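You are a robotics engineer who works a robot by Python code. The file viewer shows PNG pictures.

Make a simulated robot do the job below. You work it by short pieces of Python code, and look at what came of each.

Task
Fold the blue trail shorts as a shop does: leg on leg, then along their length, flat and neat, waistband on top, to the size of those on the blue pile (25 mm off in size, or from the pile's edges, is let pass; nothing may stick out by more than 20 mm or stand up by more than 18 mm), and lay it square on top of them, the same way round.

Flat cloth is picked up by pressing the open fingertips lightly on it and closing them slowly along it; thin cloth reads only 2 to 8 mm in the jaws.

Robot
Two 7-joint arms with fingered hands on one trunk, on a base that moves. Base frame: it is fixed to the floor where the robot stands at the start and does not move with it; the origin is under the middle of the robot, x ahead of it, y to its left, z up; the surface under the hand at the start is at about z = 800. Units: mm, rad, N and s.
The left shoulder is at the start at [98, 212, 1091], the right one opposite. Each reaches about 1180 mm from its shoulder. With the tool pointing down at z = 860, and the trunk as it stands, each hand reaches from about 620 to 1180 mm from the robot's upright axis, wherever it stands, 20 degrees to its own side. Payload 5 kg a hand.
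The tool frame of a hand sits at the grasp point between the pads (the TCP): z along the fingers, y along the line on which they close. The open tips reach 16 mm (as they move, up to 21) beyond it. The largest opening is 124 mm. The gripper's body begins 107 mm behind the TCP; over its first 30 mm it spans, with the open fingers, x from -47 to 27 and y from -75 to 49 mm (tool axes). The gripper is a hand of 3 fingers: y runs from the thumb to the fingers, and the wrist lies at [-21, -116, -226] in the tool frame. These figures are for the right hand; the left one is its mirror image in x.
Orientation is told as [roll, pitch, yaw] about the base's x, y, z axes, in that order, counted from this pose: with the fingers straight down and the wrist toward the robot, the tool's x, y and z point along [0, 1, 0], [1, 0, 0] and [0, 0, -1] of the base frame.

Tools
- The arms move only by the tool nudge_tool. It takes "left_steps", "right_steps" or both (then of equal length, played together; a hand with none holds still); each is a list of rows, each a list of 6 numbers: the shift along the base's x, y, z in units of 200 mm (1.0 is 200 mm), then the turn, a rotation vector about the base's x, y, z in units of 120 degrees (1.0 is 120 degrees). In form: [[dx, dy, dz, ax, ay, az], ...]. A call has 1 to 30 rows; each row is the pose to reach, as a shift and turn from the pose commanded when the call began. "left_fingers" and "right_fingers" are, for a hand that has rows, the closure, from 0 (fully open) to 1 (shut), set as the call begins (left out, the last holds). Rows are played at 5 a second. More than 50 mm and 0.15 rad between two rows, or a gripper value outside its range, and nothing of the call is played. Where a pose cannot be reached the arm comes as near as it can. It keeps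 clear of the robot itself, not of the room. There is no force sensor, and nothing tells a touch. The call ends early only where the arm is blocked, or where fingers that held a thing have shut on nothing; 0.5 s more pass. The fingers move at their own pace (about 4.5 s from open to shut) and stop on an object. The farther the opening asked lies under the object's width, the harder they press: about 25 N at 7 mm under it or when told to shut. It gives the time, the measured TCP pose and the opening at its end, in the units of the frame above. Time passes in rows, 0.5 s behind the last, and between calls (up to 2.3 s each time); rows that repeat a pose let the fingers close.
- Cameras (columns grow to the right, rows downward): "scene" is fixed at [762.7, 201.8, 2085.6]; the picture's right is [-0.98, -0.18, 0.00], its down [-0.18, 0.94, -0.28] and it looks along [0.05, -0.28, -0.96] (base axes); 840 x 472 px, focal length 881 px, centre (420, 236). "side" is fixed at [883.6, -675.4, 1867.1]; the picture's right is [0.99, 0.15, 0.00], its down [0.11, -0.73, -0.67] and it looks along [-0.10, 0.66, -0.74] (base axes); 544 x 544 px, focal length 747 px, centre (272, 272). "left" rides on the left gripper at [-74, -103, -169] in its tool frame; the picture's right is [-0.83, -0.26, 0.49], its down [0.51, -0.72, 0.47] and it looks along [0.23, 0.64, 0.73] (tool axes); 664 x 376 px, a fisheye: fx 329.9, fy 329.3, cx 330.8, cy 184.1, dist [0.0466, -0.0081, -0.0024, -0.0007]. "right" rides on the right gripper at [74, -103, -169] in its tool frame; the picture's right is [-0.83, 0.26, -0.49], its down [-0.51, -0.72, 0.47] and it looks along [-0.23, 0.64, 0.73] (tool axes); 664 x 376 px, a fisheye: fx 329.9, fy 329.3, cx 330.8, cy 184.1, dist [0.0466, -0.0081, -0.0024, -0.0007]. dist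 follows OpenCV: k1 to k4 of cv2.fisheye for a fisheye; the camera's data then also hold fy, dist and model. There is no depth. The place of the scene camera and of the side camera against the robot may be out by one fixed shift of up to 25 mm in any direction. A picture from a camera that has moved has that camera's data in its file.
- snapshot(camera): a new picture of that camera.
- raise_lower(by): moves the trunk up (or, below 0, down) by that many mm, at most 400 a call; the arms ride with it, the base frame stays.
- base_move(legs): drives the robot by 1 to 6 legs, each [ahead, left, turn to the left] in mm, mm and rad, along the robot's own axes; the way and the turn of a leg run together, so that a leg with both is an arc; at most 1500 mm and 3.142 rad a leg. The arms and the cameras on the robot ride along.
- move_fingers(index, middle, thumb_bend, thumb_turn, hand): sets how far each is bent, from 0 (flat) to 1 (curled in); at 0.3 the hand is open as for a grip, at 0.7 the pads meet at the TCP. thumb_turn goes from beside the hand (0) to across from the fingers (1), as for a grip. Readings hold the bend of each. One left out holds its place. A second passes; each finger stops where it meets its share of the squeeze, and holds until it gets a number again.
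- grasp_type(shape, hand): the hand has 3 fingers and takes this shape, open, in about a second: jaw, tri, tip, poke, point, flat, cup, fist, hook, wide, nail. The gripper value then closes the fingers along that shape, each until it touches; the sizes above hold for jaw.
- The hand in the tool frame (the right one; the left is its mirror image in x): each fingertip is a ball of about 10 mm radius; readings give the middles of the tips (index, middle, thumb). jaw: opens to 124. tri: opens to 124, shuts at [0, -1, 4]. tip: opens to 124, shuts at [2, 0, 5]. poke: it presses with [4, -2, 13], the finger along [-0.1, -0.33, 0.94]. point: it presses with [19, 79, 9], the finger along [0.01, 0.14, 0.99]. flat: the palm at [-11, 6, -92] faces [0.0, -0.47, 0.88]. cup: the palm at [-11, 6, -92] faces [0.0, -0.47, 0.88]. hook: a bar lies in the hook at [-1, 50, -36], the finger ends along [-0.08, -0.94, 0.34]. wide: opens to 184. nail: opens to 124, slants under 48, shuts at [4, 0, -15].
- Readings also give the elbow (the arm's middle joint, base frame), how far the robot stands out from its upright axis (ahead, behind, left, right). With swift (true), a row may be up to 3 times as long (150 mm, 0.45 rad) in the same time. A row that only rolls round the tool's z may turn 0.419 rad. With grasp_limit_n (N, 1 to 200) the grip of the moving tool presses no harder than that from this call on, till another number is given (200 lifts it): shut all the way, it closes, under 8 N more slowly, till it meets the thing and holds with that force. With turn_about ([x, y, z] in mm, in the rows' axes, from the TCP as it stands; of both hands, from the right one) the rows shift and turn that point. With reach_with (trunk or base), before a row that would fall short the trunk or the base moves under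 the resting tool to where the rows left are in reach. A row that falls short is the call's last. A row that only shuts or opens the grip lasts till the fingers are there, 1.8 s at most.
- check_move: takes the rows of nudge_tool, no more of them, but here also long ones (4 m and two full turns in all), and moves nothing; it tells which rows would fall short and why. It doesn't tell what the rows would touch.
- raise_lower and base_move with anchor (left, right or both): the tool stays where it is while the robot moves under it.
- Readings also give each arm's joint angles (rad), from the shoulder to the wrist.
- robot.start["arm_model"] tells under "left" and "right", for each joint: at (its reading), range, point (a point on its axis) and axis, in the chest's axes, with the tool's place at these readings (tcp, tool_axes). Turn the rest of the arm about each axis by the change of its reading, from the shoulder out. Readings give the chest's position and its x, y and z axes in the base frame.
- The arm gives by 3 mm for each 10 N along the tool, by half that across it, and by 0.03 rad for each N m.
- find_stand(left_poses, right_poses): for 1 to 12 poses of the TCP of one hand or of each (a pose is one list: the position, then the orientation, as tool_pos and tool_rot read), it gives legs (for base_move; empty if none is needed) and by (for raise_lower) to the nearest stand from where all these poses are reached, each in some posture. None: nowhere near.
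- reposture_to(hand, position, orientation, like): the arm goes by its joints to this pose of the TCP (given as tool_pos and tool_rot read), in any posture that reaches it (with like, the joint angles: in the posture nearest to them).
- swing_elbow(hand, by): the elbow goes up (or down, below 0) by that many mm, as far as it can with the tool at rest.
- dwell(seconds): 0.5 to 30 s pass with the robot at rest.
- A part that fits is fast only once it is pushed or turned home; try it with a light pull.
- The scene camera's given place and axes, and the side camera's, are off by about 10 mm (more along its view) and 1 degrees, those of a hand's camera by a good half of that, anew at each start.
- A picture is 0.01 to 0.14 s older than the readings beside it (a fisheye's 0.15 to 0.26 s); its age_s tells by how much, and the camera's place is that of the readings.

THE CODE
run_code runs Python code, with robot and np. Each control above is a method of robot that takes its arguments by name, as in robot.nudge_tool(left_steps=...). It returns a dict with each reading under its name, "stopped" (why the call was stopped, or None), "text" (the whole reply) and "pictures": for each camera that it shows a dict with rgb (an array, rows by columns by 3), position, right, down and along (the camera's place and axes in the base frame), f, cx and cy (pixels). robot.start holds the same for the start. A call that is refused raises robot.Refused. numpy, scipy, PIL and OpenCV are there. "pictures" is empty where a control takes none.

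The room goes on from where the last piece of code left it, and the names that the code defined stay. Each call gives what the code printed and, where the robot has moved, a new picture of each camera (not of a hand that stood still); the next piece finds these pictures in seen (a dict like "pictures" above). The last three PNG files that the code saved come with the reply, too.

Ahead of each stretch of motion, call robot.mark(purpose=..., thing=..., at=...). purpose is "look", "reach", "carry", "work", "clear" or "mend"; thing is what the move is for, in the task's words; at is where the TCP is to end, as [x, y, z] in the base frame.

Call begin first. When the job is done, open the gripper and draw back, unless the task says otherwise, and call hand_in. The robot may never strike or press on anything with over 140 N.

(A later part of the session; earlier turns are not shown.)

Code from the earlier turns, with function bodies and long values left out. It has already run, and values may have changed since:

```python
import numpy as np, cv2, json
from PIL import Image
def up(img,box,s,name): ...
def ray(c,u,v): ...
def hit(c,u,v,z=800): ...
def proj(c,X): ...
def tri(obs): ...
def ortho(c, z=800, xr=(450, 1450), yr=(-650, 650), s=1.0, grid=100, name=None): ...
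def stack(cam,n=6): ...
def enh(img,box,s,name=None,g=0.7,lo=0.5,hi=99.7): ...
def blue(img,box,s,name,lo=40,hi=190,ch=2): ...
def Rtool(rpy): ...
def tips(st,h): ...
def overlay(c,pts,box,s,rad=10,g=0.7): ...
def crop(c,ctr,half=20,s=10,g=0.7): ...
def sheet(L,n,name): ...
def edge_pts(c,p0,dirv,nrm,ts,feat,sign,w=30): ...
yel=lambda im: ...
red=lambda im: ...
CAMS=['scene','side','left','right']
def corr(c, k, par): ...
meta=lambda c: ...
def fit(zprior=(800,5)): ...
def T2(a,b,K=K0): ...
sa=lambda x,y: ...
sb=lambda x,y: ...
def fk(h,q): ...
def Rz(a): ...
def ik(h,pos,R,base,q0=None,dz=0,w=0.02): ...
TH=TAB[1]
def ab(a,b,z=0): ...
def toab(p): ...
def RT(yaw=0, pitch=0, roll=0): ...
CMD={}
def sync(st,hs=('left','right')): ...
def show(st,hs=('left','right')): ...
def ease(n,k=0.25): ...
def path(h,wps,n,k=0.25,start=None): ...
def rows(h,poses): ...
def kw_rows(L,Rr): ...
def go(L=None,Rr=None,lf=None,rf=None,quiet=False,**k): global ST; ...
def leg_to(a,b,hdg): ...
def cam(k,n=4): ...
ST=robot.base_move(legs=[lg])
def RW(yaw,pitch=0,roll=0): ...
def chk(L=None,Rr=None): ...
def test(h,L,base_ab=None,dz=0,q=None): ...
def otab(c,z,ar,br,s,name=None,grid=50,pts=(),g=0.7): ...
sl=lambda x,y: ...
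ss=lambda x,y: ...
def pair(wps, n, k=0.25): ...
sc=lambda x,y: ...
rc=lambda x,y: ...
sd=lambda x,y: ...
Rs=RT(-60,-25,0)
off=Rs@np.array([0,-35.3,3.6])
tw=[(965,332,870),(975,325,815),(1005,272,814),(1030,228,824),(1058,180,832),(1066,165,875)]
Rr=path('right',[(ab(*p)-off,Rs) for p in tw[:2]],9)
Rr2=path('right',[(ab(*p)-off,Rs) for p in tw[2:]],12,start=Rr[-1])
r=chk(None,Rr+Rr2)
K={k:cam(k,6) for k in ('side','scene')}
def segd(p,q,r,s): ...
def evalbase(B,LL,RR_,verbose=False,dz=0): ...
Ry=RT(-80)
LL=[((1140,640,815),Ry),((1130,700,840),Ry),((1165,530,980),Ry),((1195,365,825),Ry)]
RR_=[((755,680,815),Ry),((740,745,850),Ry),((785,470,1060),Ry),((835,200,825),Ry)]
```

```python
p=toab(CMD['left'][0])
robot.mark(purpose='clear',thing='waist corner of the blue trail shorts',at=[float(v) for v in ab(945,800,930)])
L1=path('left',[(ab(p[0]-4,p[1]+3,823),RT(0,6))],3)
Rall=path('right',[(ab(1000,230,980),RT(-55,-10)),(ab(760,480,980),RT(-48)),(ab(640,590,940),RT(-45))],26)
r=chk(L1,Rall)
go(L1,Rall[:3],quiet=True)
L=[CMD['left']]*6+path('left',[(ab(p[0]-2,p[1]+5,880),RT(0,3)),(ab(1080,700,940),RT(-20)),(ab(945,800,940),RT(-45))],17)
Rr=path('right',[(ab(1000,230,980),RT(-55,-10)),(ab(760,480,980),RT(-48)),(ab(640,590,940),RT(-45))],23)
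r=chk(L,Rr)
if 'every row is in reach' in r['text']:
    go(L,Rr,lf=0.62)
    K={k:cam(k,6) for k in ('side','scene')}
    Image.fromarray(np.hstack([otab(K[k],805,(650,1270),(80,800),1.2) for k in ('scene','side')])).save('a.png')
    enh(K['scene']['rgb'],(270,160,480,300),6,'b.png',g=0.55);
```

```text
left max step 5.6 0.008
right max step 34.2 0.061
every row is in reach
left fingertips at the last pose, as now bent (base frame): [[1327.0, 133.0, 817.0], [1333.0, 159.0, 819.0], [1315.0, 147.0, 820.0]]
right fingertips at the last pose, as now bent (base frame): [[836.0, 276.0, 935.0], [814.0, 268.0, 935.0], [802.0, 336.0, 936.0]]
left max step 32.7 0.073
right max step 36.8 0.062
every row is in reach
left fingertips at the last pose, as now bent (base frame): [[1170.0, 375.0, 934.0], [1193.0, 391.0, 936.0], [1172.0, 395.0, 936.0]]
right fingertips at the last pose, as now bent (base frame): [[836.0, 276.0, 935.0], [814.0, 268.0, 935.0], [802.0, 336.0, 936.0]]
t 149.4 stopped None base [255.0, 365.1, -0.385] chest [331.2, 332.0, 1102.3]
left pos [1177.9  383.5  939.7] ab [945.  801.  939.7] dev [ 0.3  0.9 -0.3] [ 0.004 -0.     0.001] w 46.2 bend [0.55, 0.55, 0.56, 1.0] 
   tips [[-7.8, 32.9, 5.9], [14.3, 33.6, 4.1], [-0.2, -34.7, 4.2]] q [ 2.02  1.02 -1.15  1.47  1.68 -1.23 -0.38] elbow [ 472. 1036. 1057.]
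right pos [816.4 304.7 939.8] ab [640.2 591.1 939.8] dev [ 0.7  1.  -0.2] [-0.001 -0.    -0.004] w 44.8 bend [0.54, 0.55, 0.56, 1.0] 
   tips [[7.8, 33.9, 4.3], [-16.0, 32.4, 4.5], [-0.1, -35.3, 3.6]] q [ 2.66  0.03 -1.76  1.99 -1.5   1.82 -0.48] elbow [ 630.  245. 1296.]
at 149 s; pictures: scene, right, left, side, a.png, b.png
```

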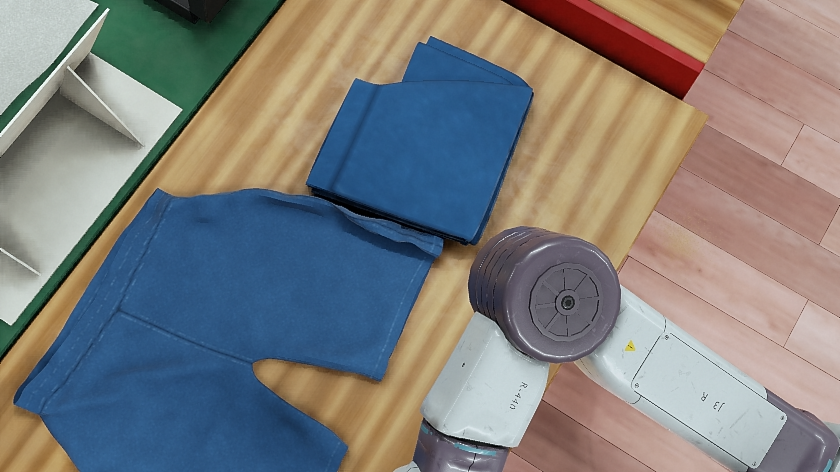

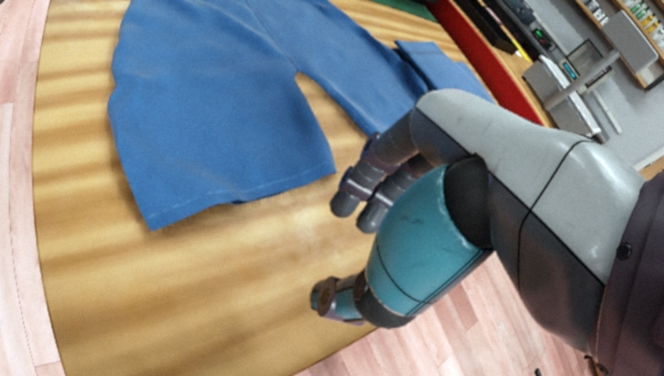

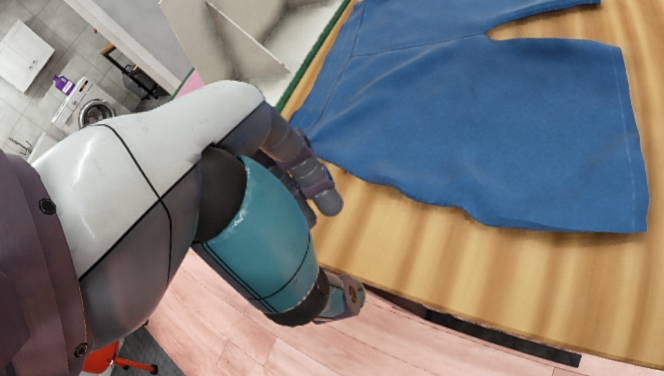

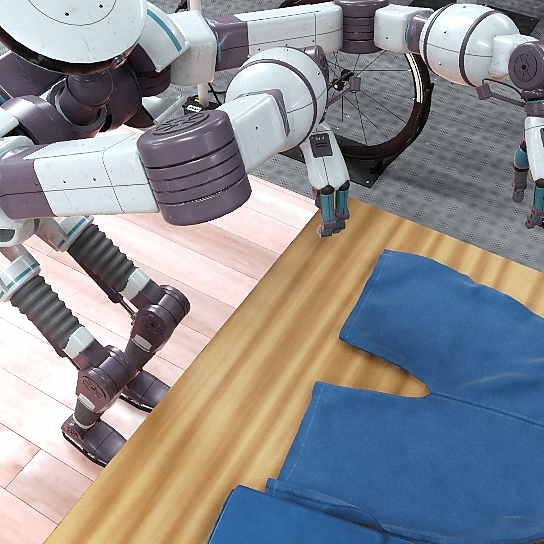

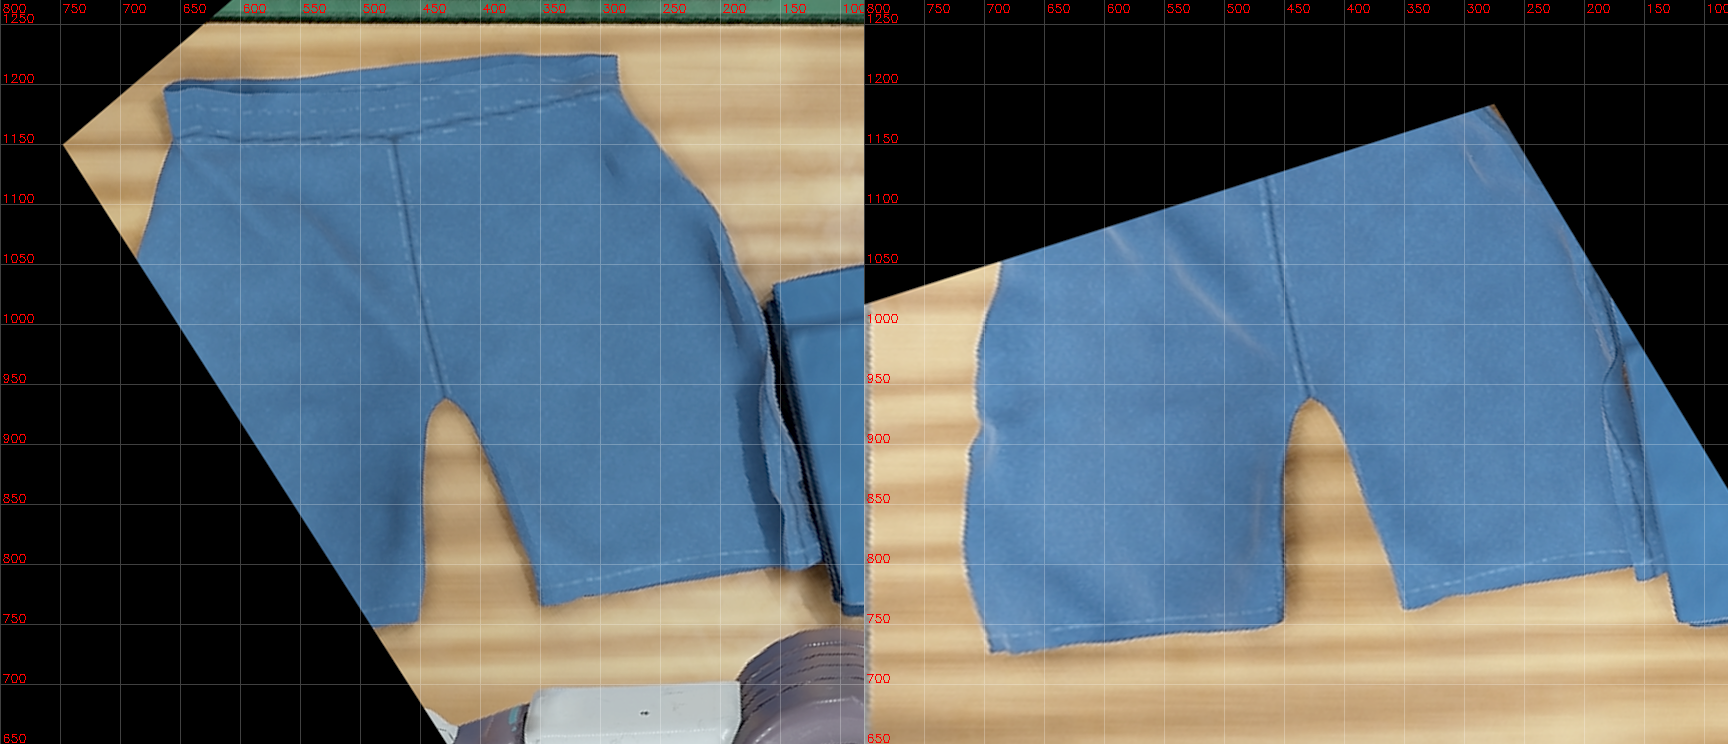

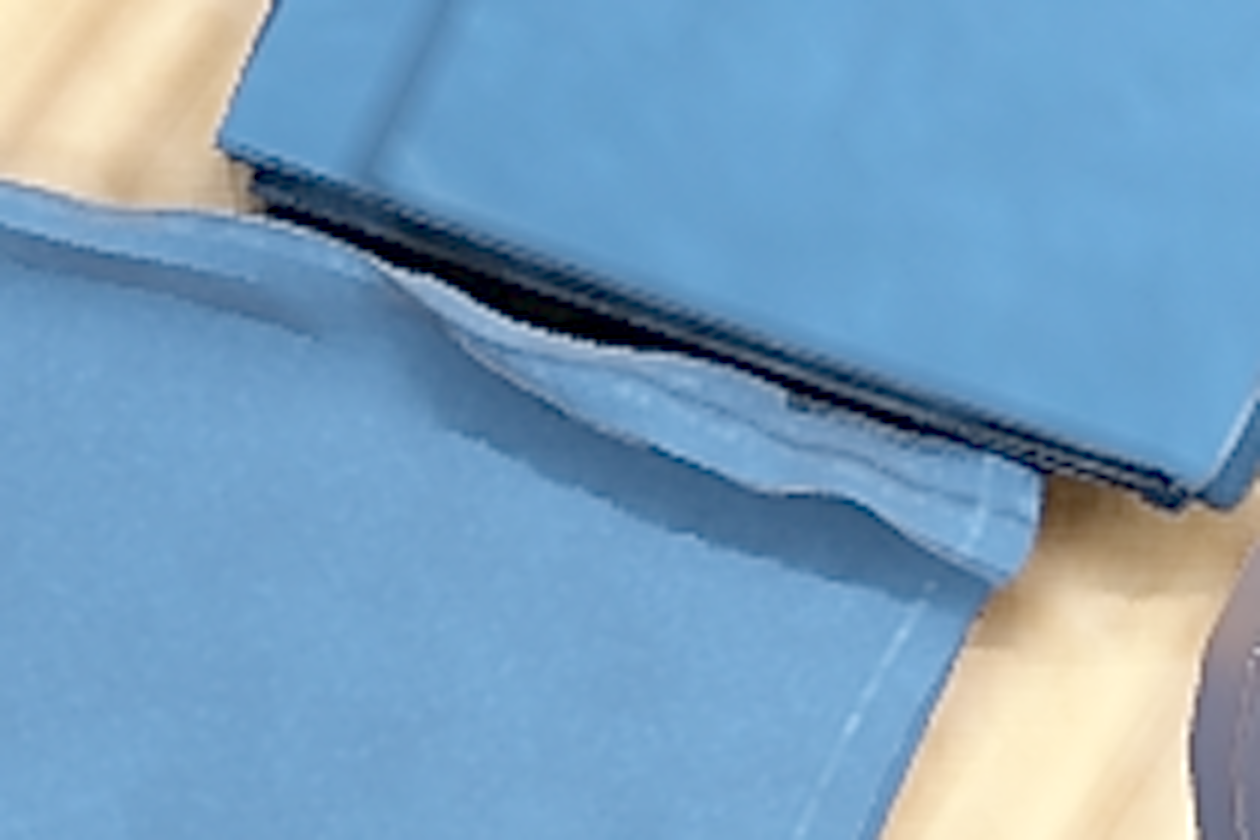

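```python
lg=leg_to(225,790,-33);print(lg)
robot.mark(purpose='reach',thing='left side seam of the blue trail shorts',at=[float(v) for v in ab(1135,640,940)])
ST=robot.base_move(legs=[lg]);sync(ST);show(ST)
x,y,h=ST['robot x, y, heading'];print(toab([x,y,0]),np.degrees(h-TH))
K={k:cam(k,6) for k in CAMS}
Image.fromarray(np.hstack([otab(K[k],805,(650,1270),(550,800),2) for k in CAMS])).save('a.png')
```

```text
[21.9498910178107, 382.3124359702218, -0.5792928704874676]
t 153.4 stopped None base [510.8, 644.6, -0.961] chest [553.6, 577.4, 1102.3]
left pos [1292.   159.9  940.7] ab [1135.3  637.2  940.7] dev [0. 0. 0.] [0. 0. 0.] w 46.2 bend [0.55, 0.55, 0.56, 1.0] 
   tips [[-7.8, 32.9, 5.9], [14.3, 33.6, 4.1], [-0.2, -34.7, 4.2]] q [ 2.02  1.02 -1.15  1.47  1.68 -1.23 -0.38] elbow [ 866. 1091. 1057.]
right pos [945.5 290.4 940.4] ab [765.1 626.8 940.4] dev [0. 0. 0.] [0. 0. 0.] w 44.8 bend [0.54, 0.55, 0.56, 1.0] 
   tips [[7.8, 33.9, 4.3], [-16.0, 32.4, 4.5], [-0.1, -35.3, 3.6]] q [ 2.66  0.03 -1.76  1.99 -1.5   1.82 -0.48] elbow [ 569.  342. 1296.]
[228.7 790.    0. ] -32.81133241858492
at 153 s; pictures: scene, right, left, side, a.png
```

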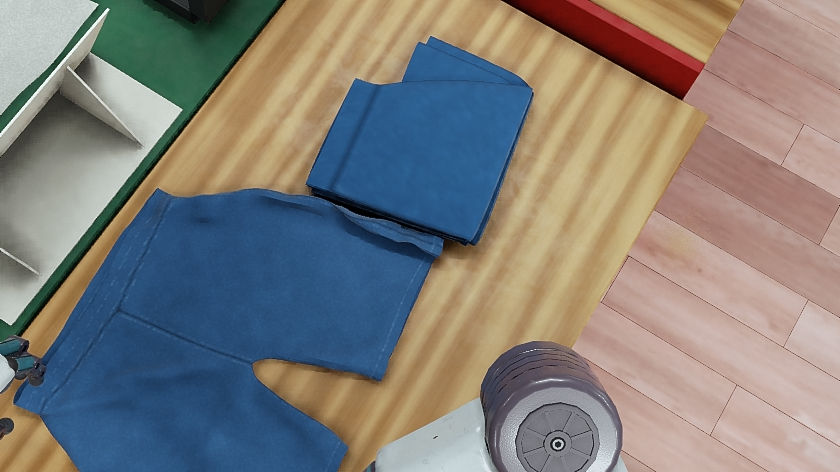

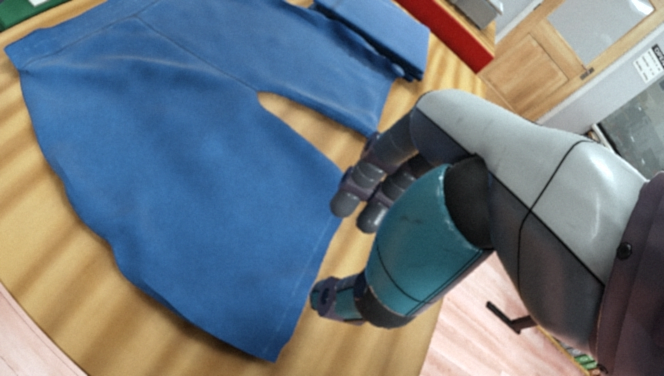

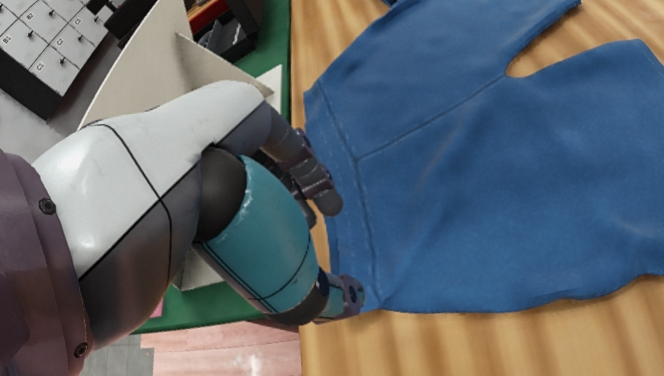

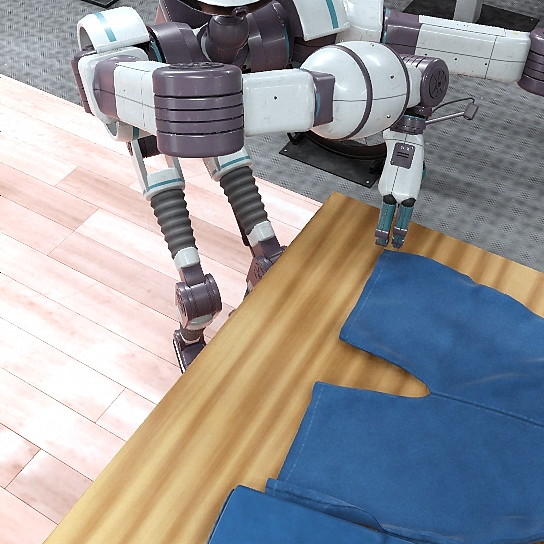

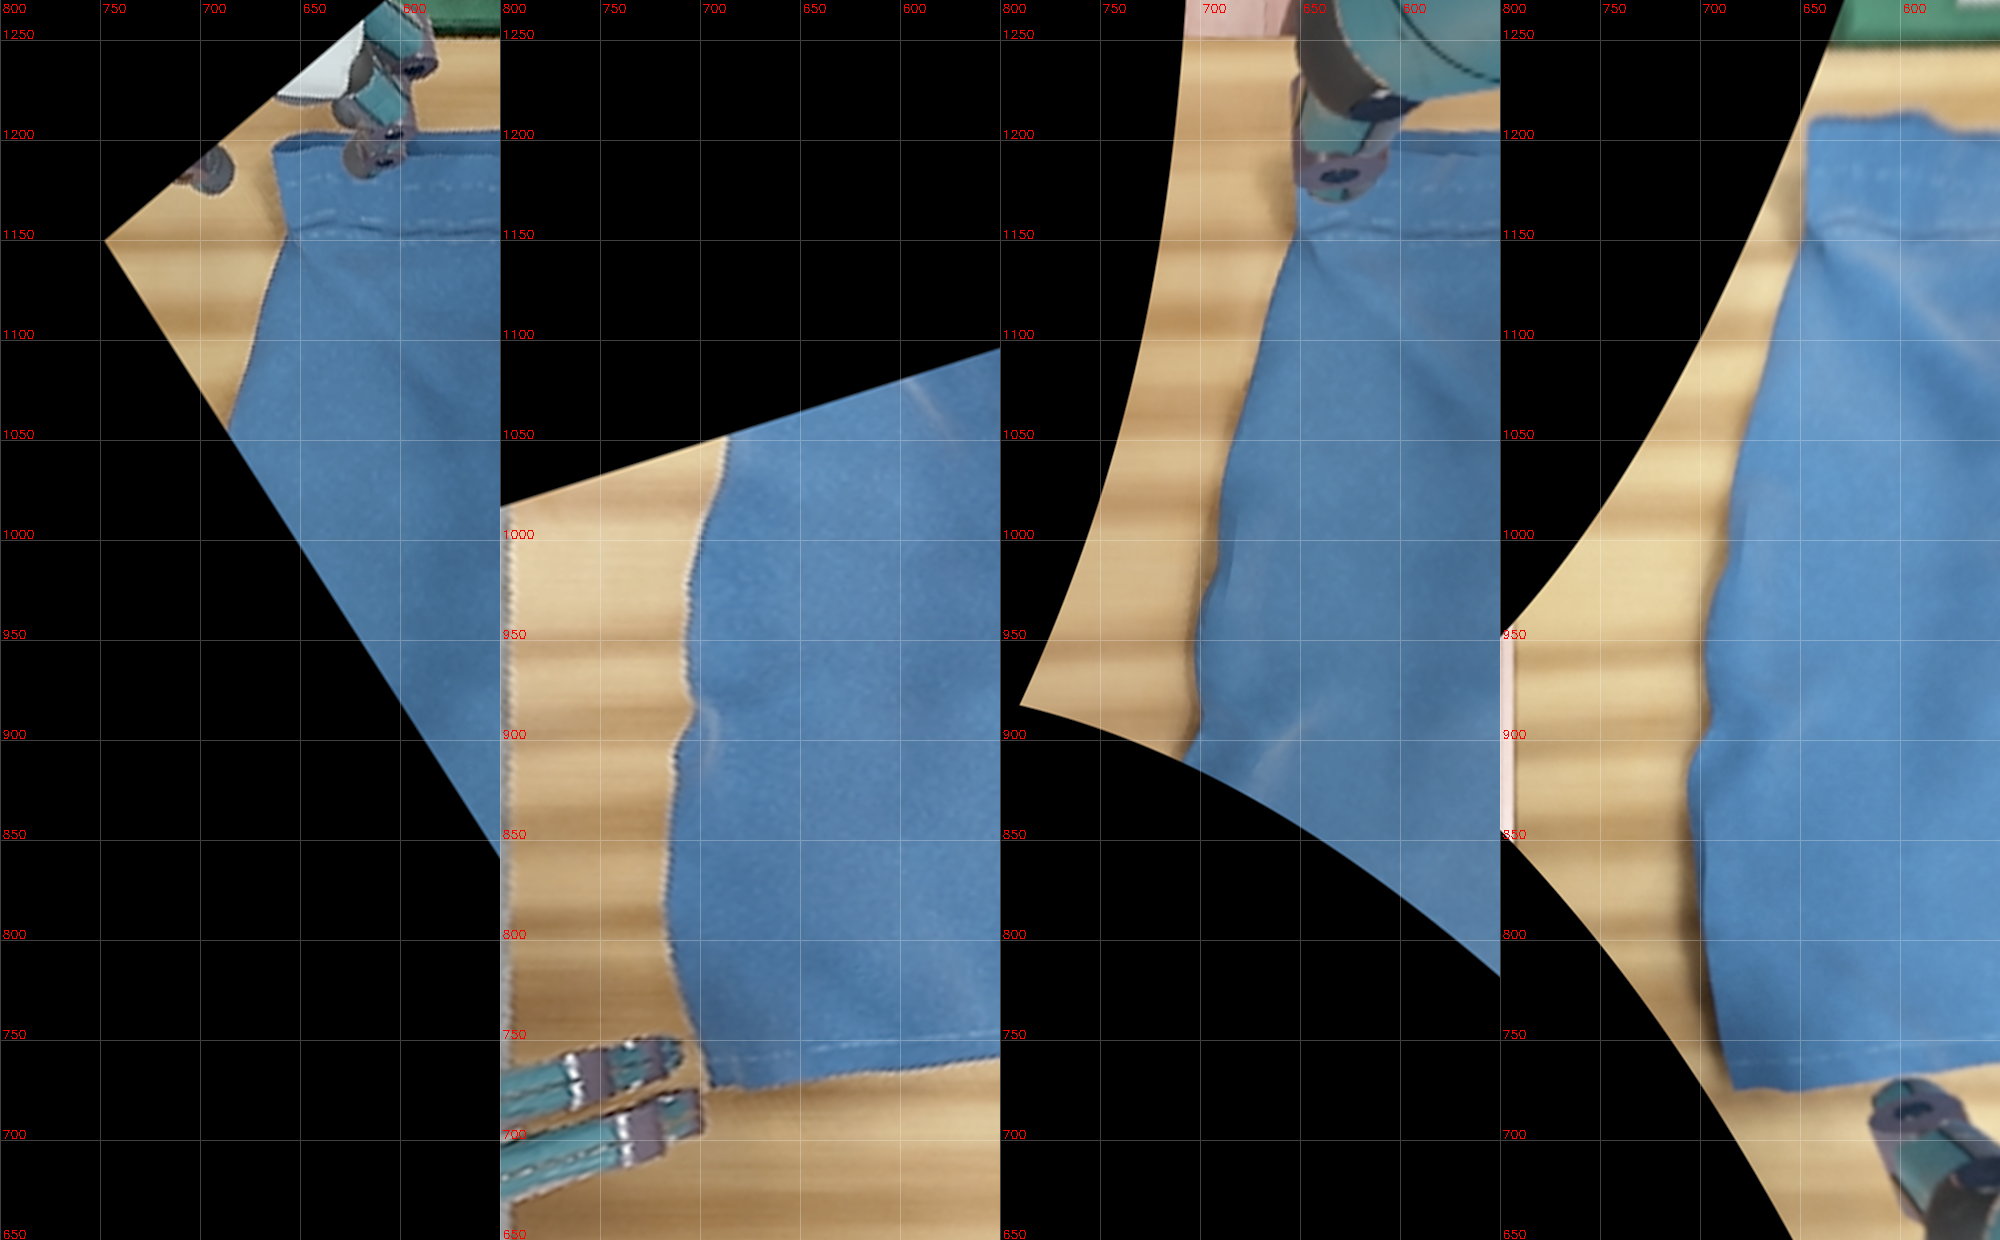

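```python
enh(K['right']['rgb'],(60,190,340,376),4.5,'a.png',g=0.5);
enh(K['right']['rgb'],(0,10,140,210),6,'b.png',g=0.5);
sheet([crop(K['right'],(275,355),15,12),crop(K['side'],(385,252),15,12),crop(K['right'],(15,52),15,12),crop(K['scene'],(22,405),15,12),crop(K['side'],(342,337),15,12),crop(K['left'],(640,45),15,12)],3,'c.png')
```

```text
at 153 s; pictures: a.png, b.png, c.png
```

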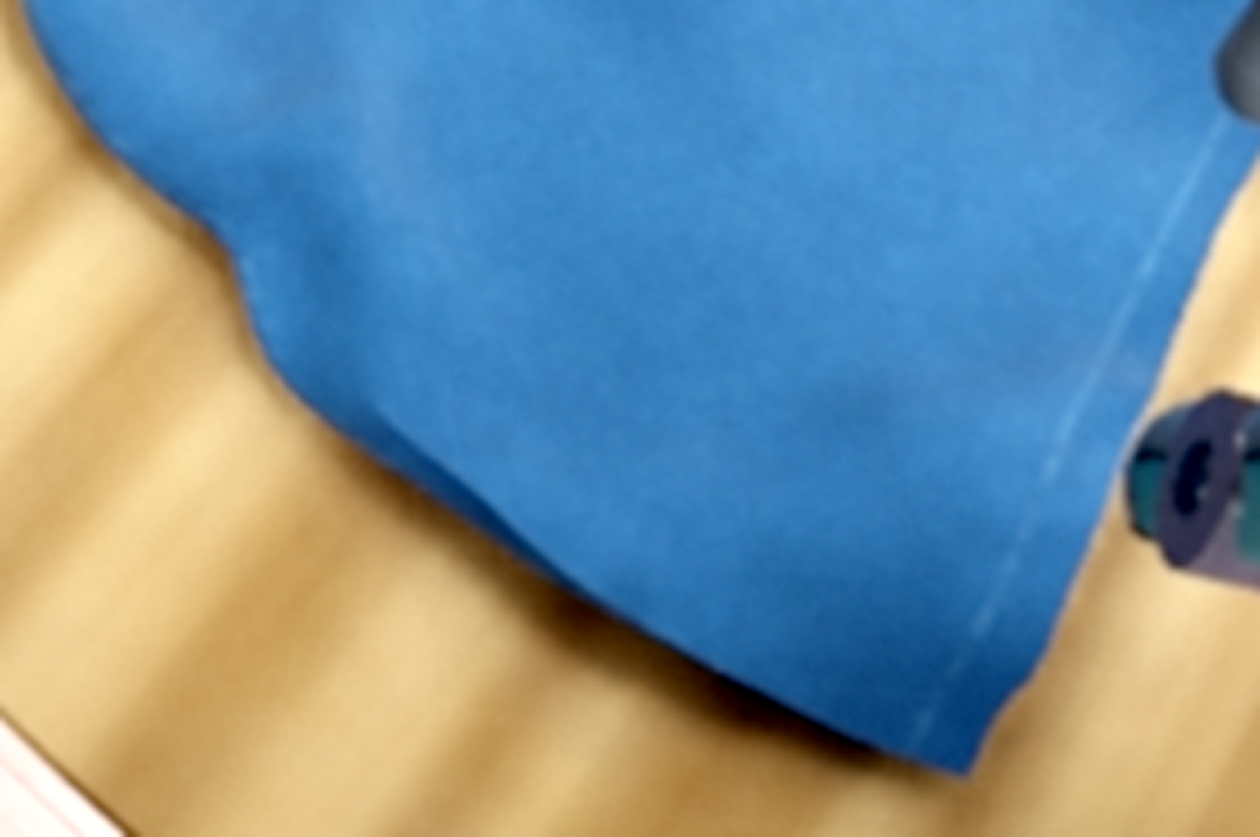

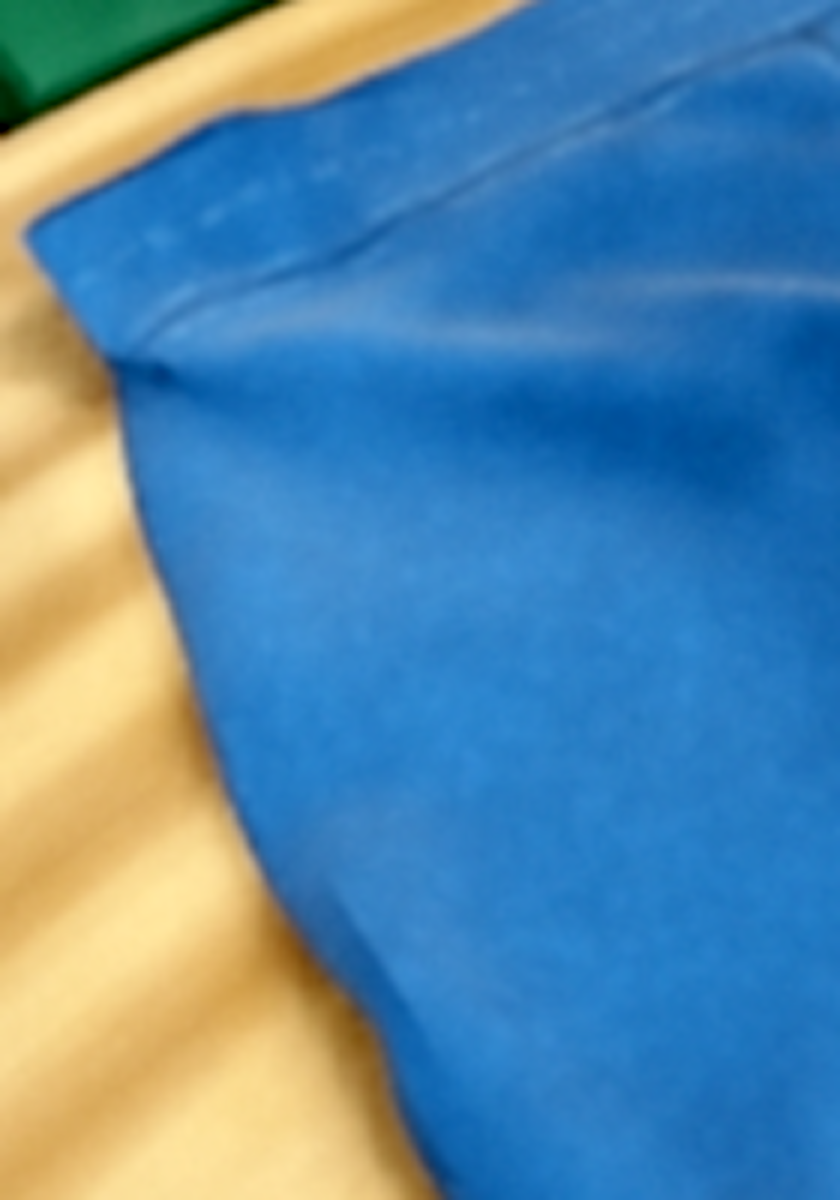

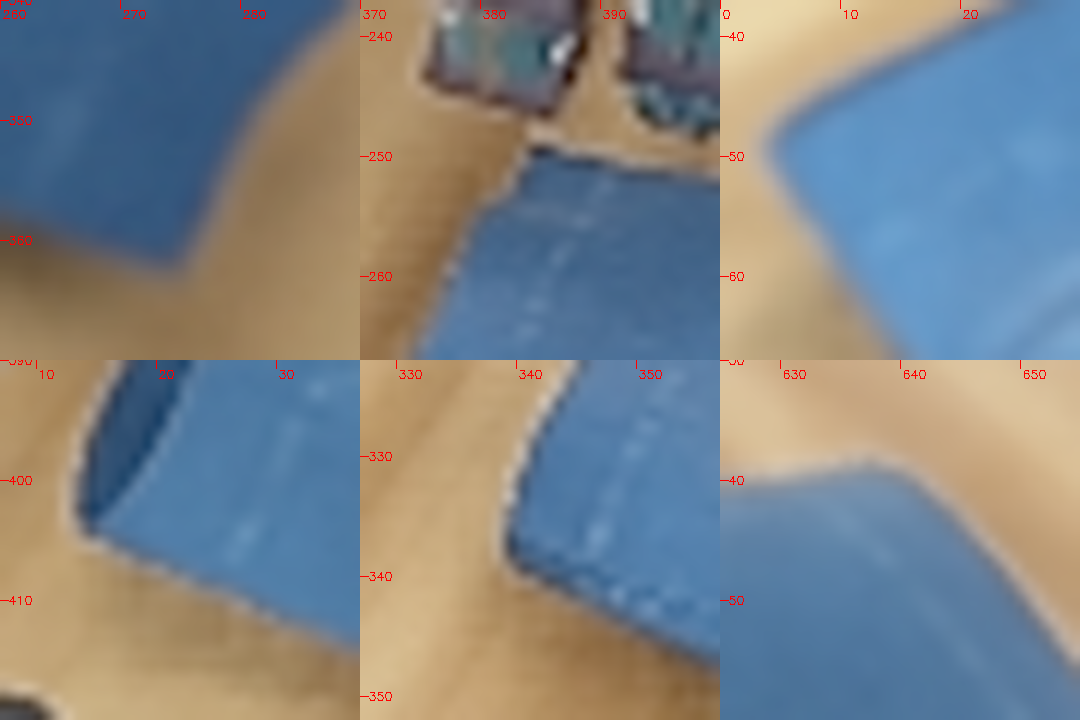

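```python
Ry=RT(-84)
gL=ab(1166,633,816);gR=ab(766,675,813)
L=path('left',[(gL+[0,0,40],Ry),(gL,Ry)],9);Rr=path('right',[(gR+[0,0,40],Ry),(gR,Ry)],9)
r=chk(L,Rr)
if 'every row is in reach' in r['text']:
    robot.mark(purpose='reach',thing='left side seam of the blue trail shorts',at=[float(v) for v in gR])
    go(L,Rr)
    K={k:cam(k,3) for k in ('left','right')}
    Image.fromarray(np.hstack([enh(K['left']['rgb'],(230,130,460,376),3,g=0.6),enh(K['right']['rgb'],(200,130,430,376),3,g=0.6)])).save('a.png')
```

```text
left max step 19.3 0.022
right max step 21.5 0.020
every row is in reach
left fingertips at the last pose, as now bent (base frame): [[1303.0, 115.0, 810.0], [1325.0, 109.0, 810.0], [1329.0, 178.0, 811.0]]
right fingertips at the last pose, as now bent (base frame): [[963.0, 300.0, 808.0], [940.0, 308.0, 808.0], [975.0, 369.0, 809.0]]
t 155.6 stopped None base [511.0, 644.7, -0.961] chest [553.0, 578.4, 1103.7]
left pos [1319.6  143.9  819.7] ab [1166.9  632.8  819.7] dev [ 0.7 -0.5  3.7] [-0.009  0.001  0.004] w 46.5 bend [0.55, 0.55, 0.55, 1.0] 
   tips [[-7.8, 32.9, 5.9], [14.3, 33.6, 4.1], [-0.2, -34.7, 4.2]] q [ 1.88  0.96 -1.17  1.32  1.74 -1.12 -0.65] elbow [ 869. 1070. 1011.]
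right pos [964.9 335.2 815.2] ab [766.1 675.6 815.2] dev [0.3 0.5 2.2] [-0.004  0.003  0.004] w 45.1 bend [0.55, 0.55, 0.56, 1.0] 
   tips [[9.5, 33.0, 5.0], [-15.5, 33.3, 3.6], [-0.1, -35.3, 3.6]] q [ 2.31 -0.09 -1.76  1.91 -1.7   1.97 -0.28] elbow [ 632.  370. 1138.]
at 156 s; pictures: scene, right, left, side, a.png
```

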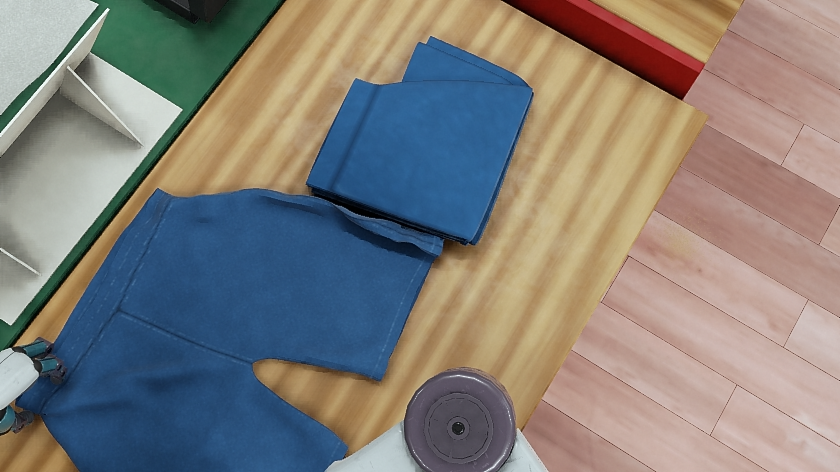

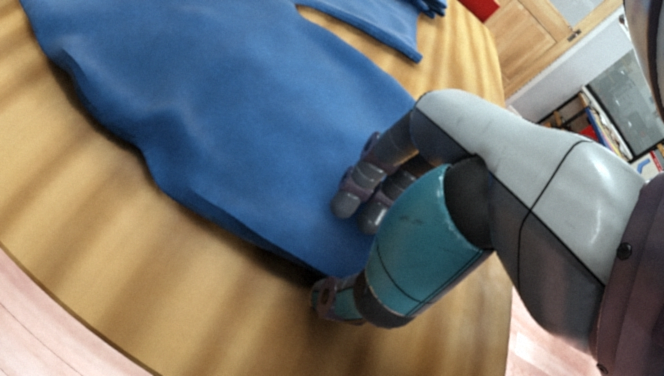

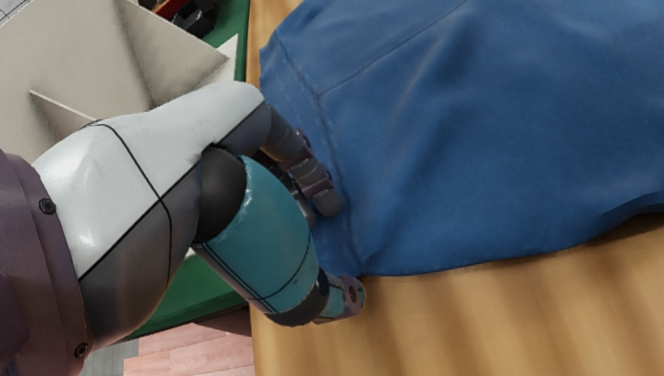

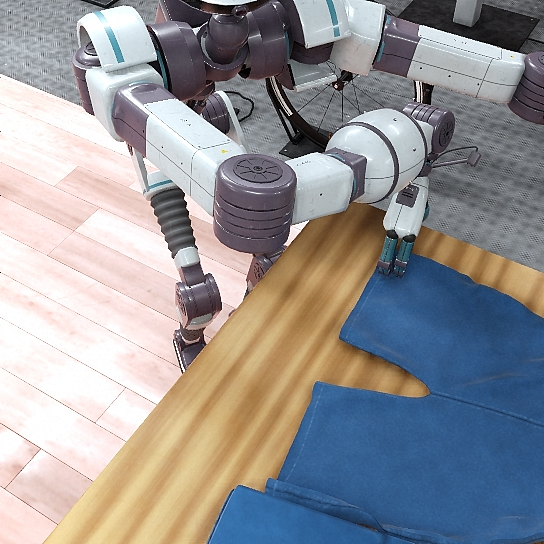

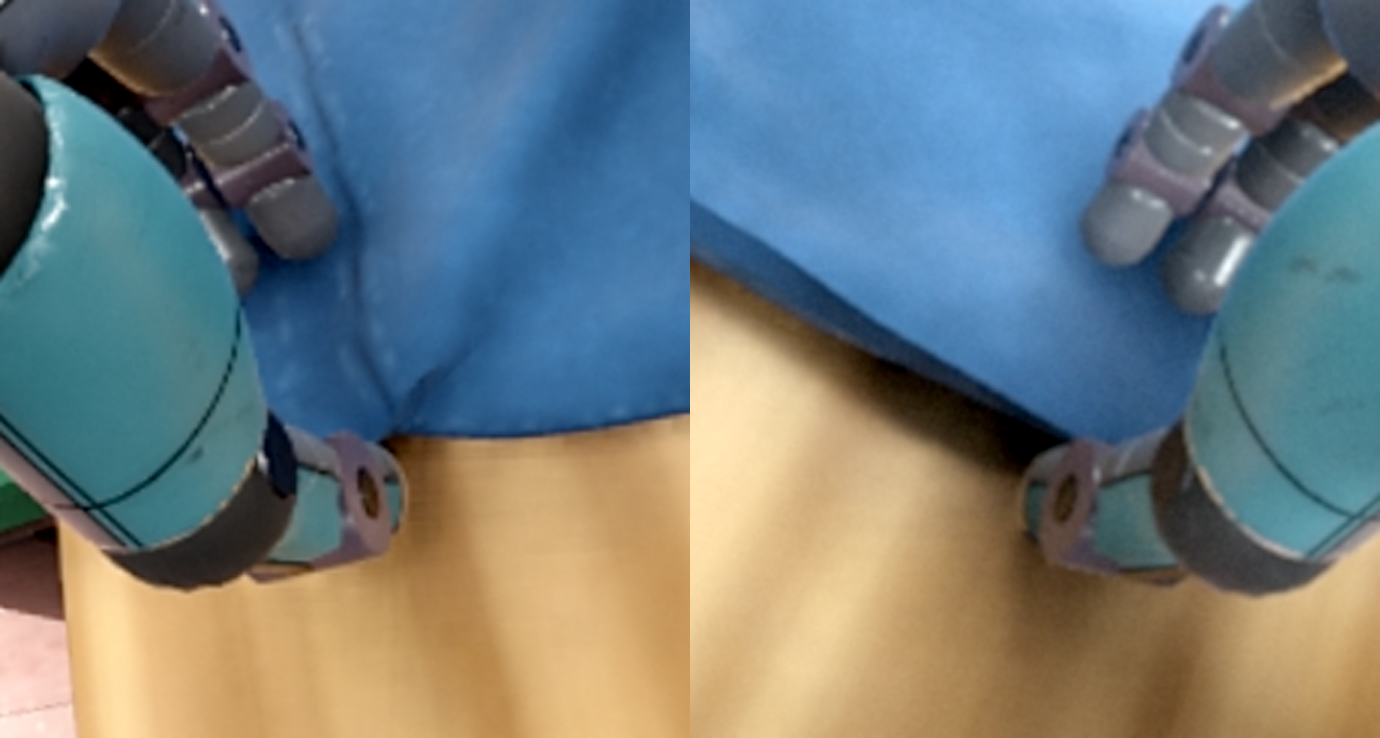

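```python
go([(gL+[0,0,1.5],Ry)]*10,[(gR,Ry)]*10,lf=1.0,rf=1.0)
K={k:cam(k,2) for k in ('left','right')}
Image.fromarray(np.hstack([enh(K['left']['rgb'],(230,130,460,376),3,g=0.6),enh(K['right']['rgb'],(200,130,430,376),3,g=0.6)])).save('b.png')
L=path('left',[(ab(1158,642,840),Ry),(ab(1125,705,850),Ry)],8);Rr=path('right',[(ab(758,682,838),Ry),(ab(724,742,850),RT(-82))],8)
r=chk(L,Rr)
if 'every row is in reach' in r['text']:
    robot.mark(purpose='work',thing='blue trail shorts, leg on leg',at=[float(v) for v in Rr[-1][0]])
    go(L,Rr)
    K={k:cam(k,3) for k in ('side','scene')}
    Image.fromarray(np.hstack([otab(K[k],805,(650,1270),(80,800),1.2) for k in ('scene','side')])).save('a.png')
```

```text
t 158.1 stopped None base [511.0, 644.7, -0.961] chest [553.2, 578.3, 1103.5]
left pos [1318.9  143.7  820.6] ab [1166.3  632.4  820.6] dev [ 0.  -0.7  3.1] [-0.007  0.     0.   ] w 0.0 bend [0.69, 0.7, 0.7, 1.0] 
   tips [[-8.2, 8.4, 6.0], [15.6, 8.0, 4.6], [-0.6, -14.6, 4.3]] q [ 1.88  0.96 -1.17  1.32  1.74 -1.12 -0.65] elbow [ 869. 1070. 1011.]
right pos [965.  335.4 814.7] ab [766.1 675.8 814.7] dev [0.4 0.7 1.7] [-0.003  0.003  0.004] w 6.2 bend [0.68, 0.7, 0.71, 1.0] 
   tips [[8.0, 14.5, 3.7], [-15.2, 10.0, 3.3], [1.4, -6.9, 0.8]] q [ 2.31 -0.09 -1.76  1.91 -1.7   1.97 -0.28] elbow [ 632.  370. 1137.]
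left max step 17.6 0.000
right max step 17.8 0.008
every row is in reach
left fingertips at the last pose, as now bent (base frame): [[1297.0, 222.0, 843.0], [1321.0, 216.0, 844.0], [1311.0, 239.0, 845.0]]
right fingertips at the last pose, as now bent (base frame): [[956.0, 397.0, 846.0], [934.0, 406.0, 846.0], [954.0, 418.0, 849.0]]
t 160.5 stopped None base [511.0, 644.6, -0.962] chest [554.4, 577.6, 1103.0]
left pos [1308.6  226.2  849.3] ab [1125.5  704.9  849.3] dev [ 0.4 -0.3 -0.7] [-0.002  0.001  0.002] w 0.0 bend [0.7, 0.71, 0.7, 1.0] 
   tips [[-10.0, 7.8, 5.9], [14.6, 7.0, 3.9], [-1.4, -12.8, 4.0]] q [ 1.85  1.14 -1.13  1.52  1.78 -1.14 -0.61] elbow [ 837. 1148. 1028.]
right pos [951.8 412.4 849.4] ab [724.8 742.1 849.4] dev [ 0.8 -0.2 -0.6] [ 0.003  0.007 -0.002] w 5.9 bend [0.68, 0.7, 0.71, 1.0] 
   tips [[8.0, 14.5, 3.7], [-15.2, 10.0, 3.3], [1.2, -5.0, 1.1]] q [ 2.35 -0.2  -1.69  1.95 -1.58  2.01 -0.16] elbow [ 648.  420. 1159.]
at 160 s; pictures: scene, right, left, side, b.png, a.png
```

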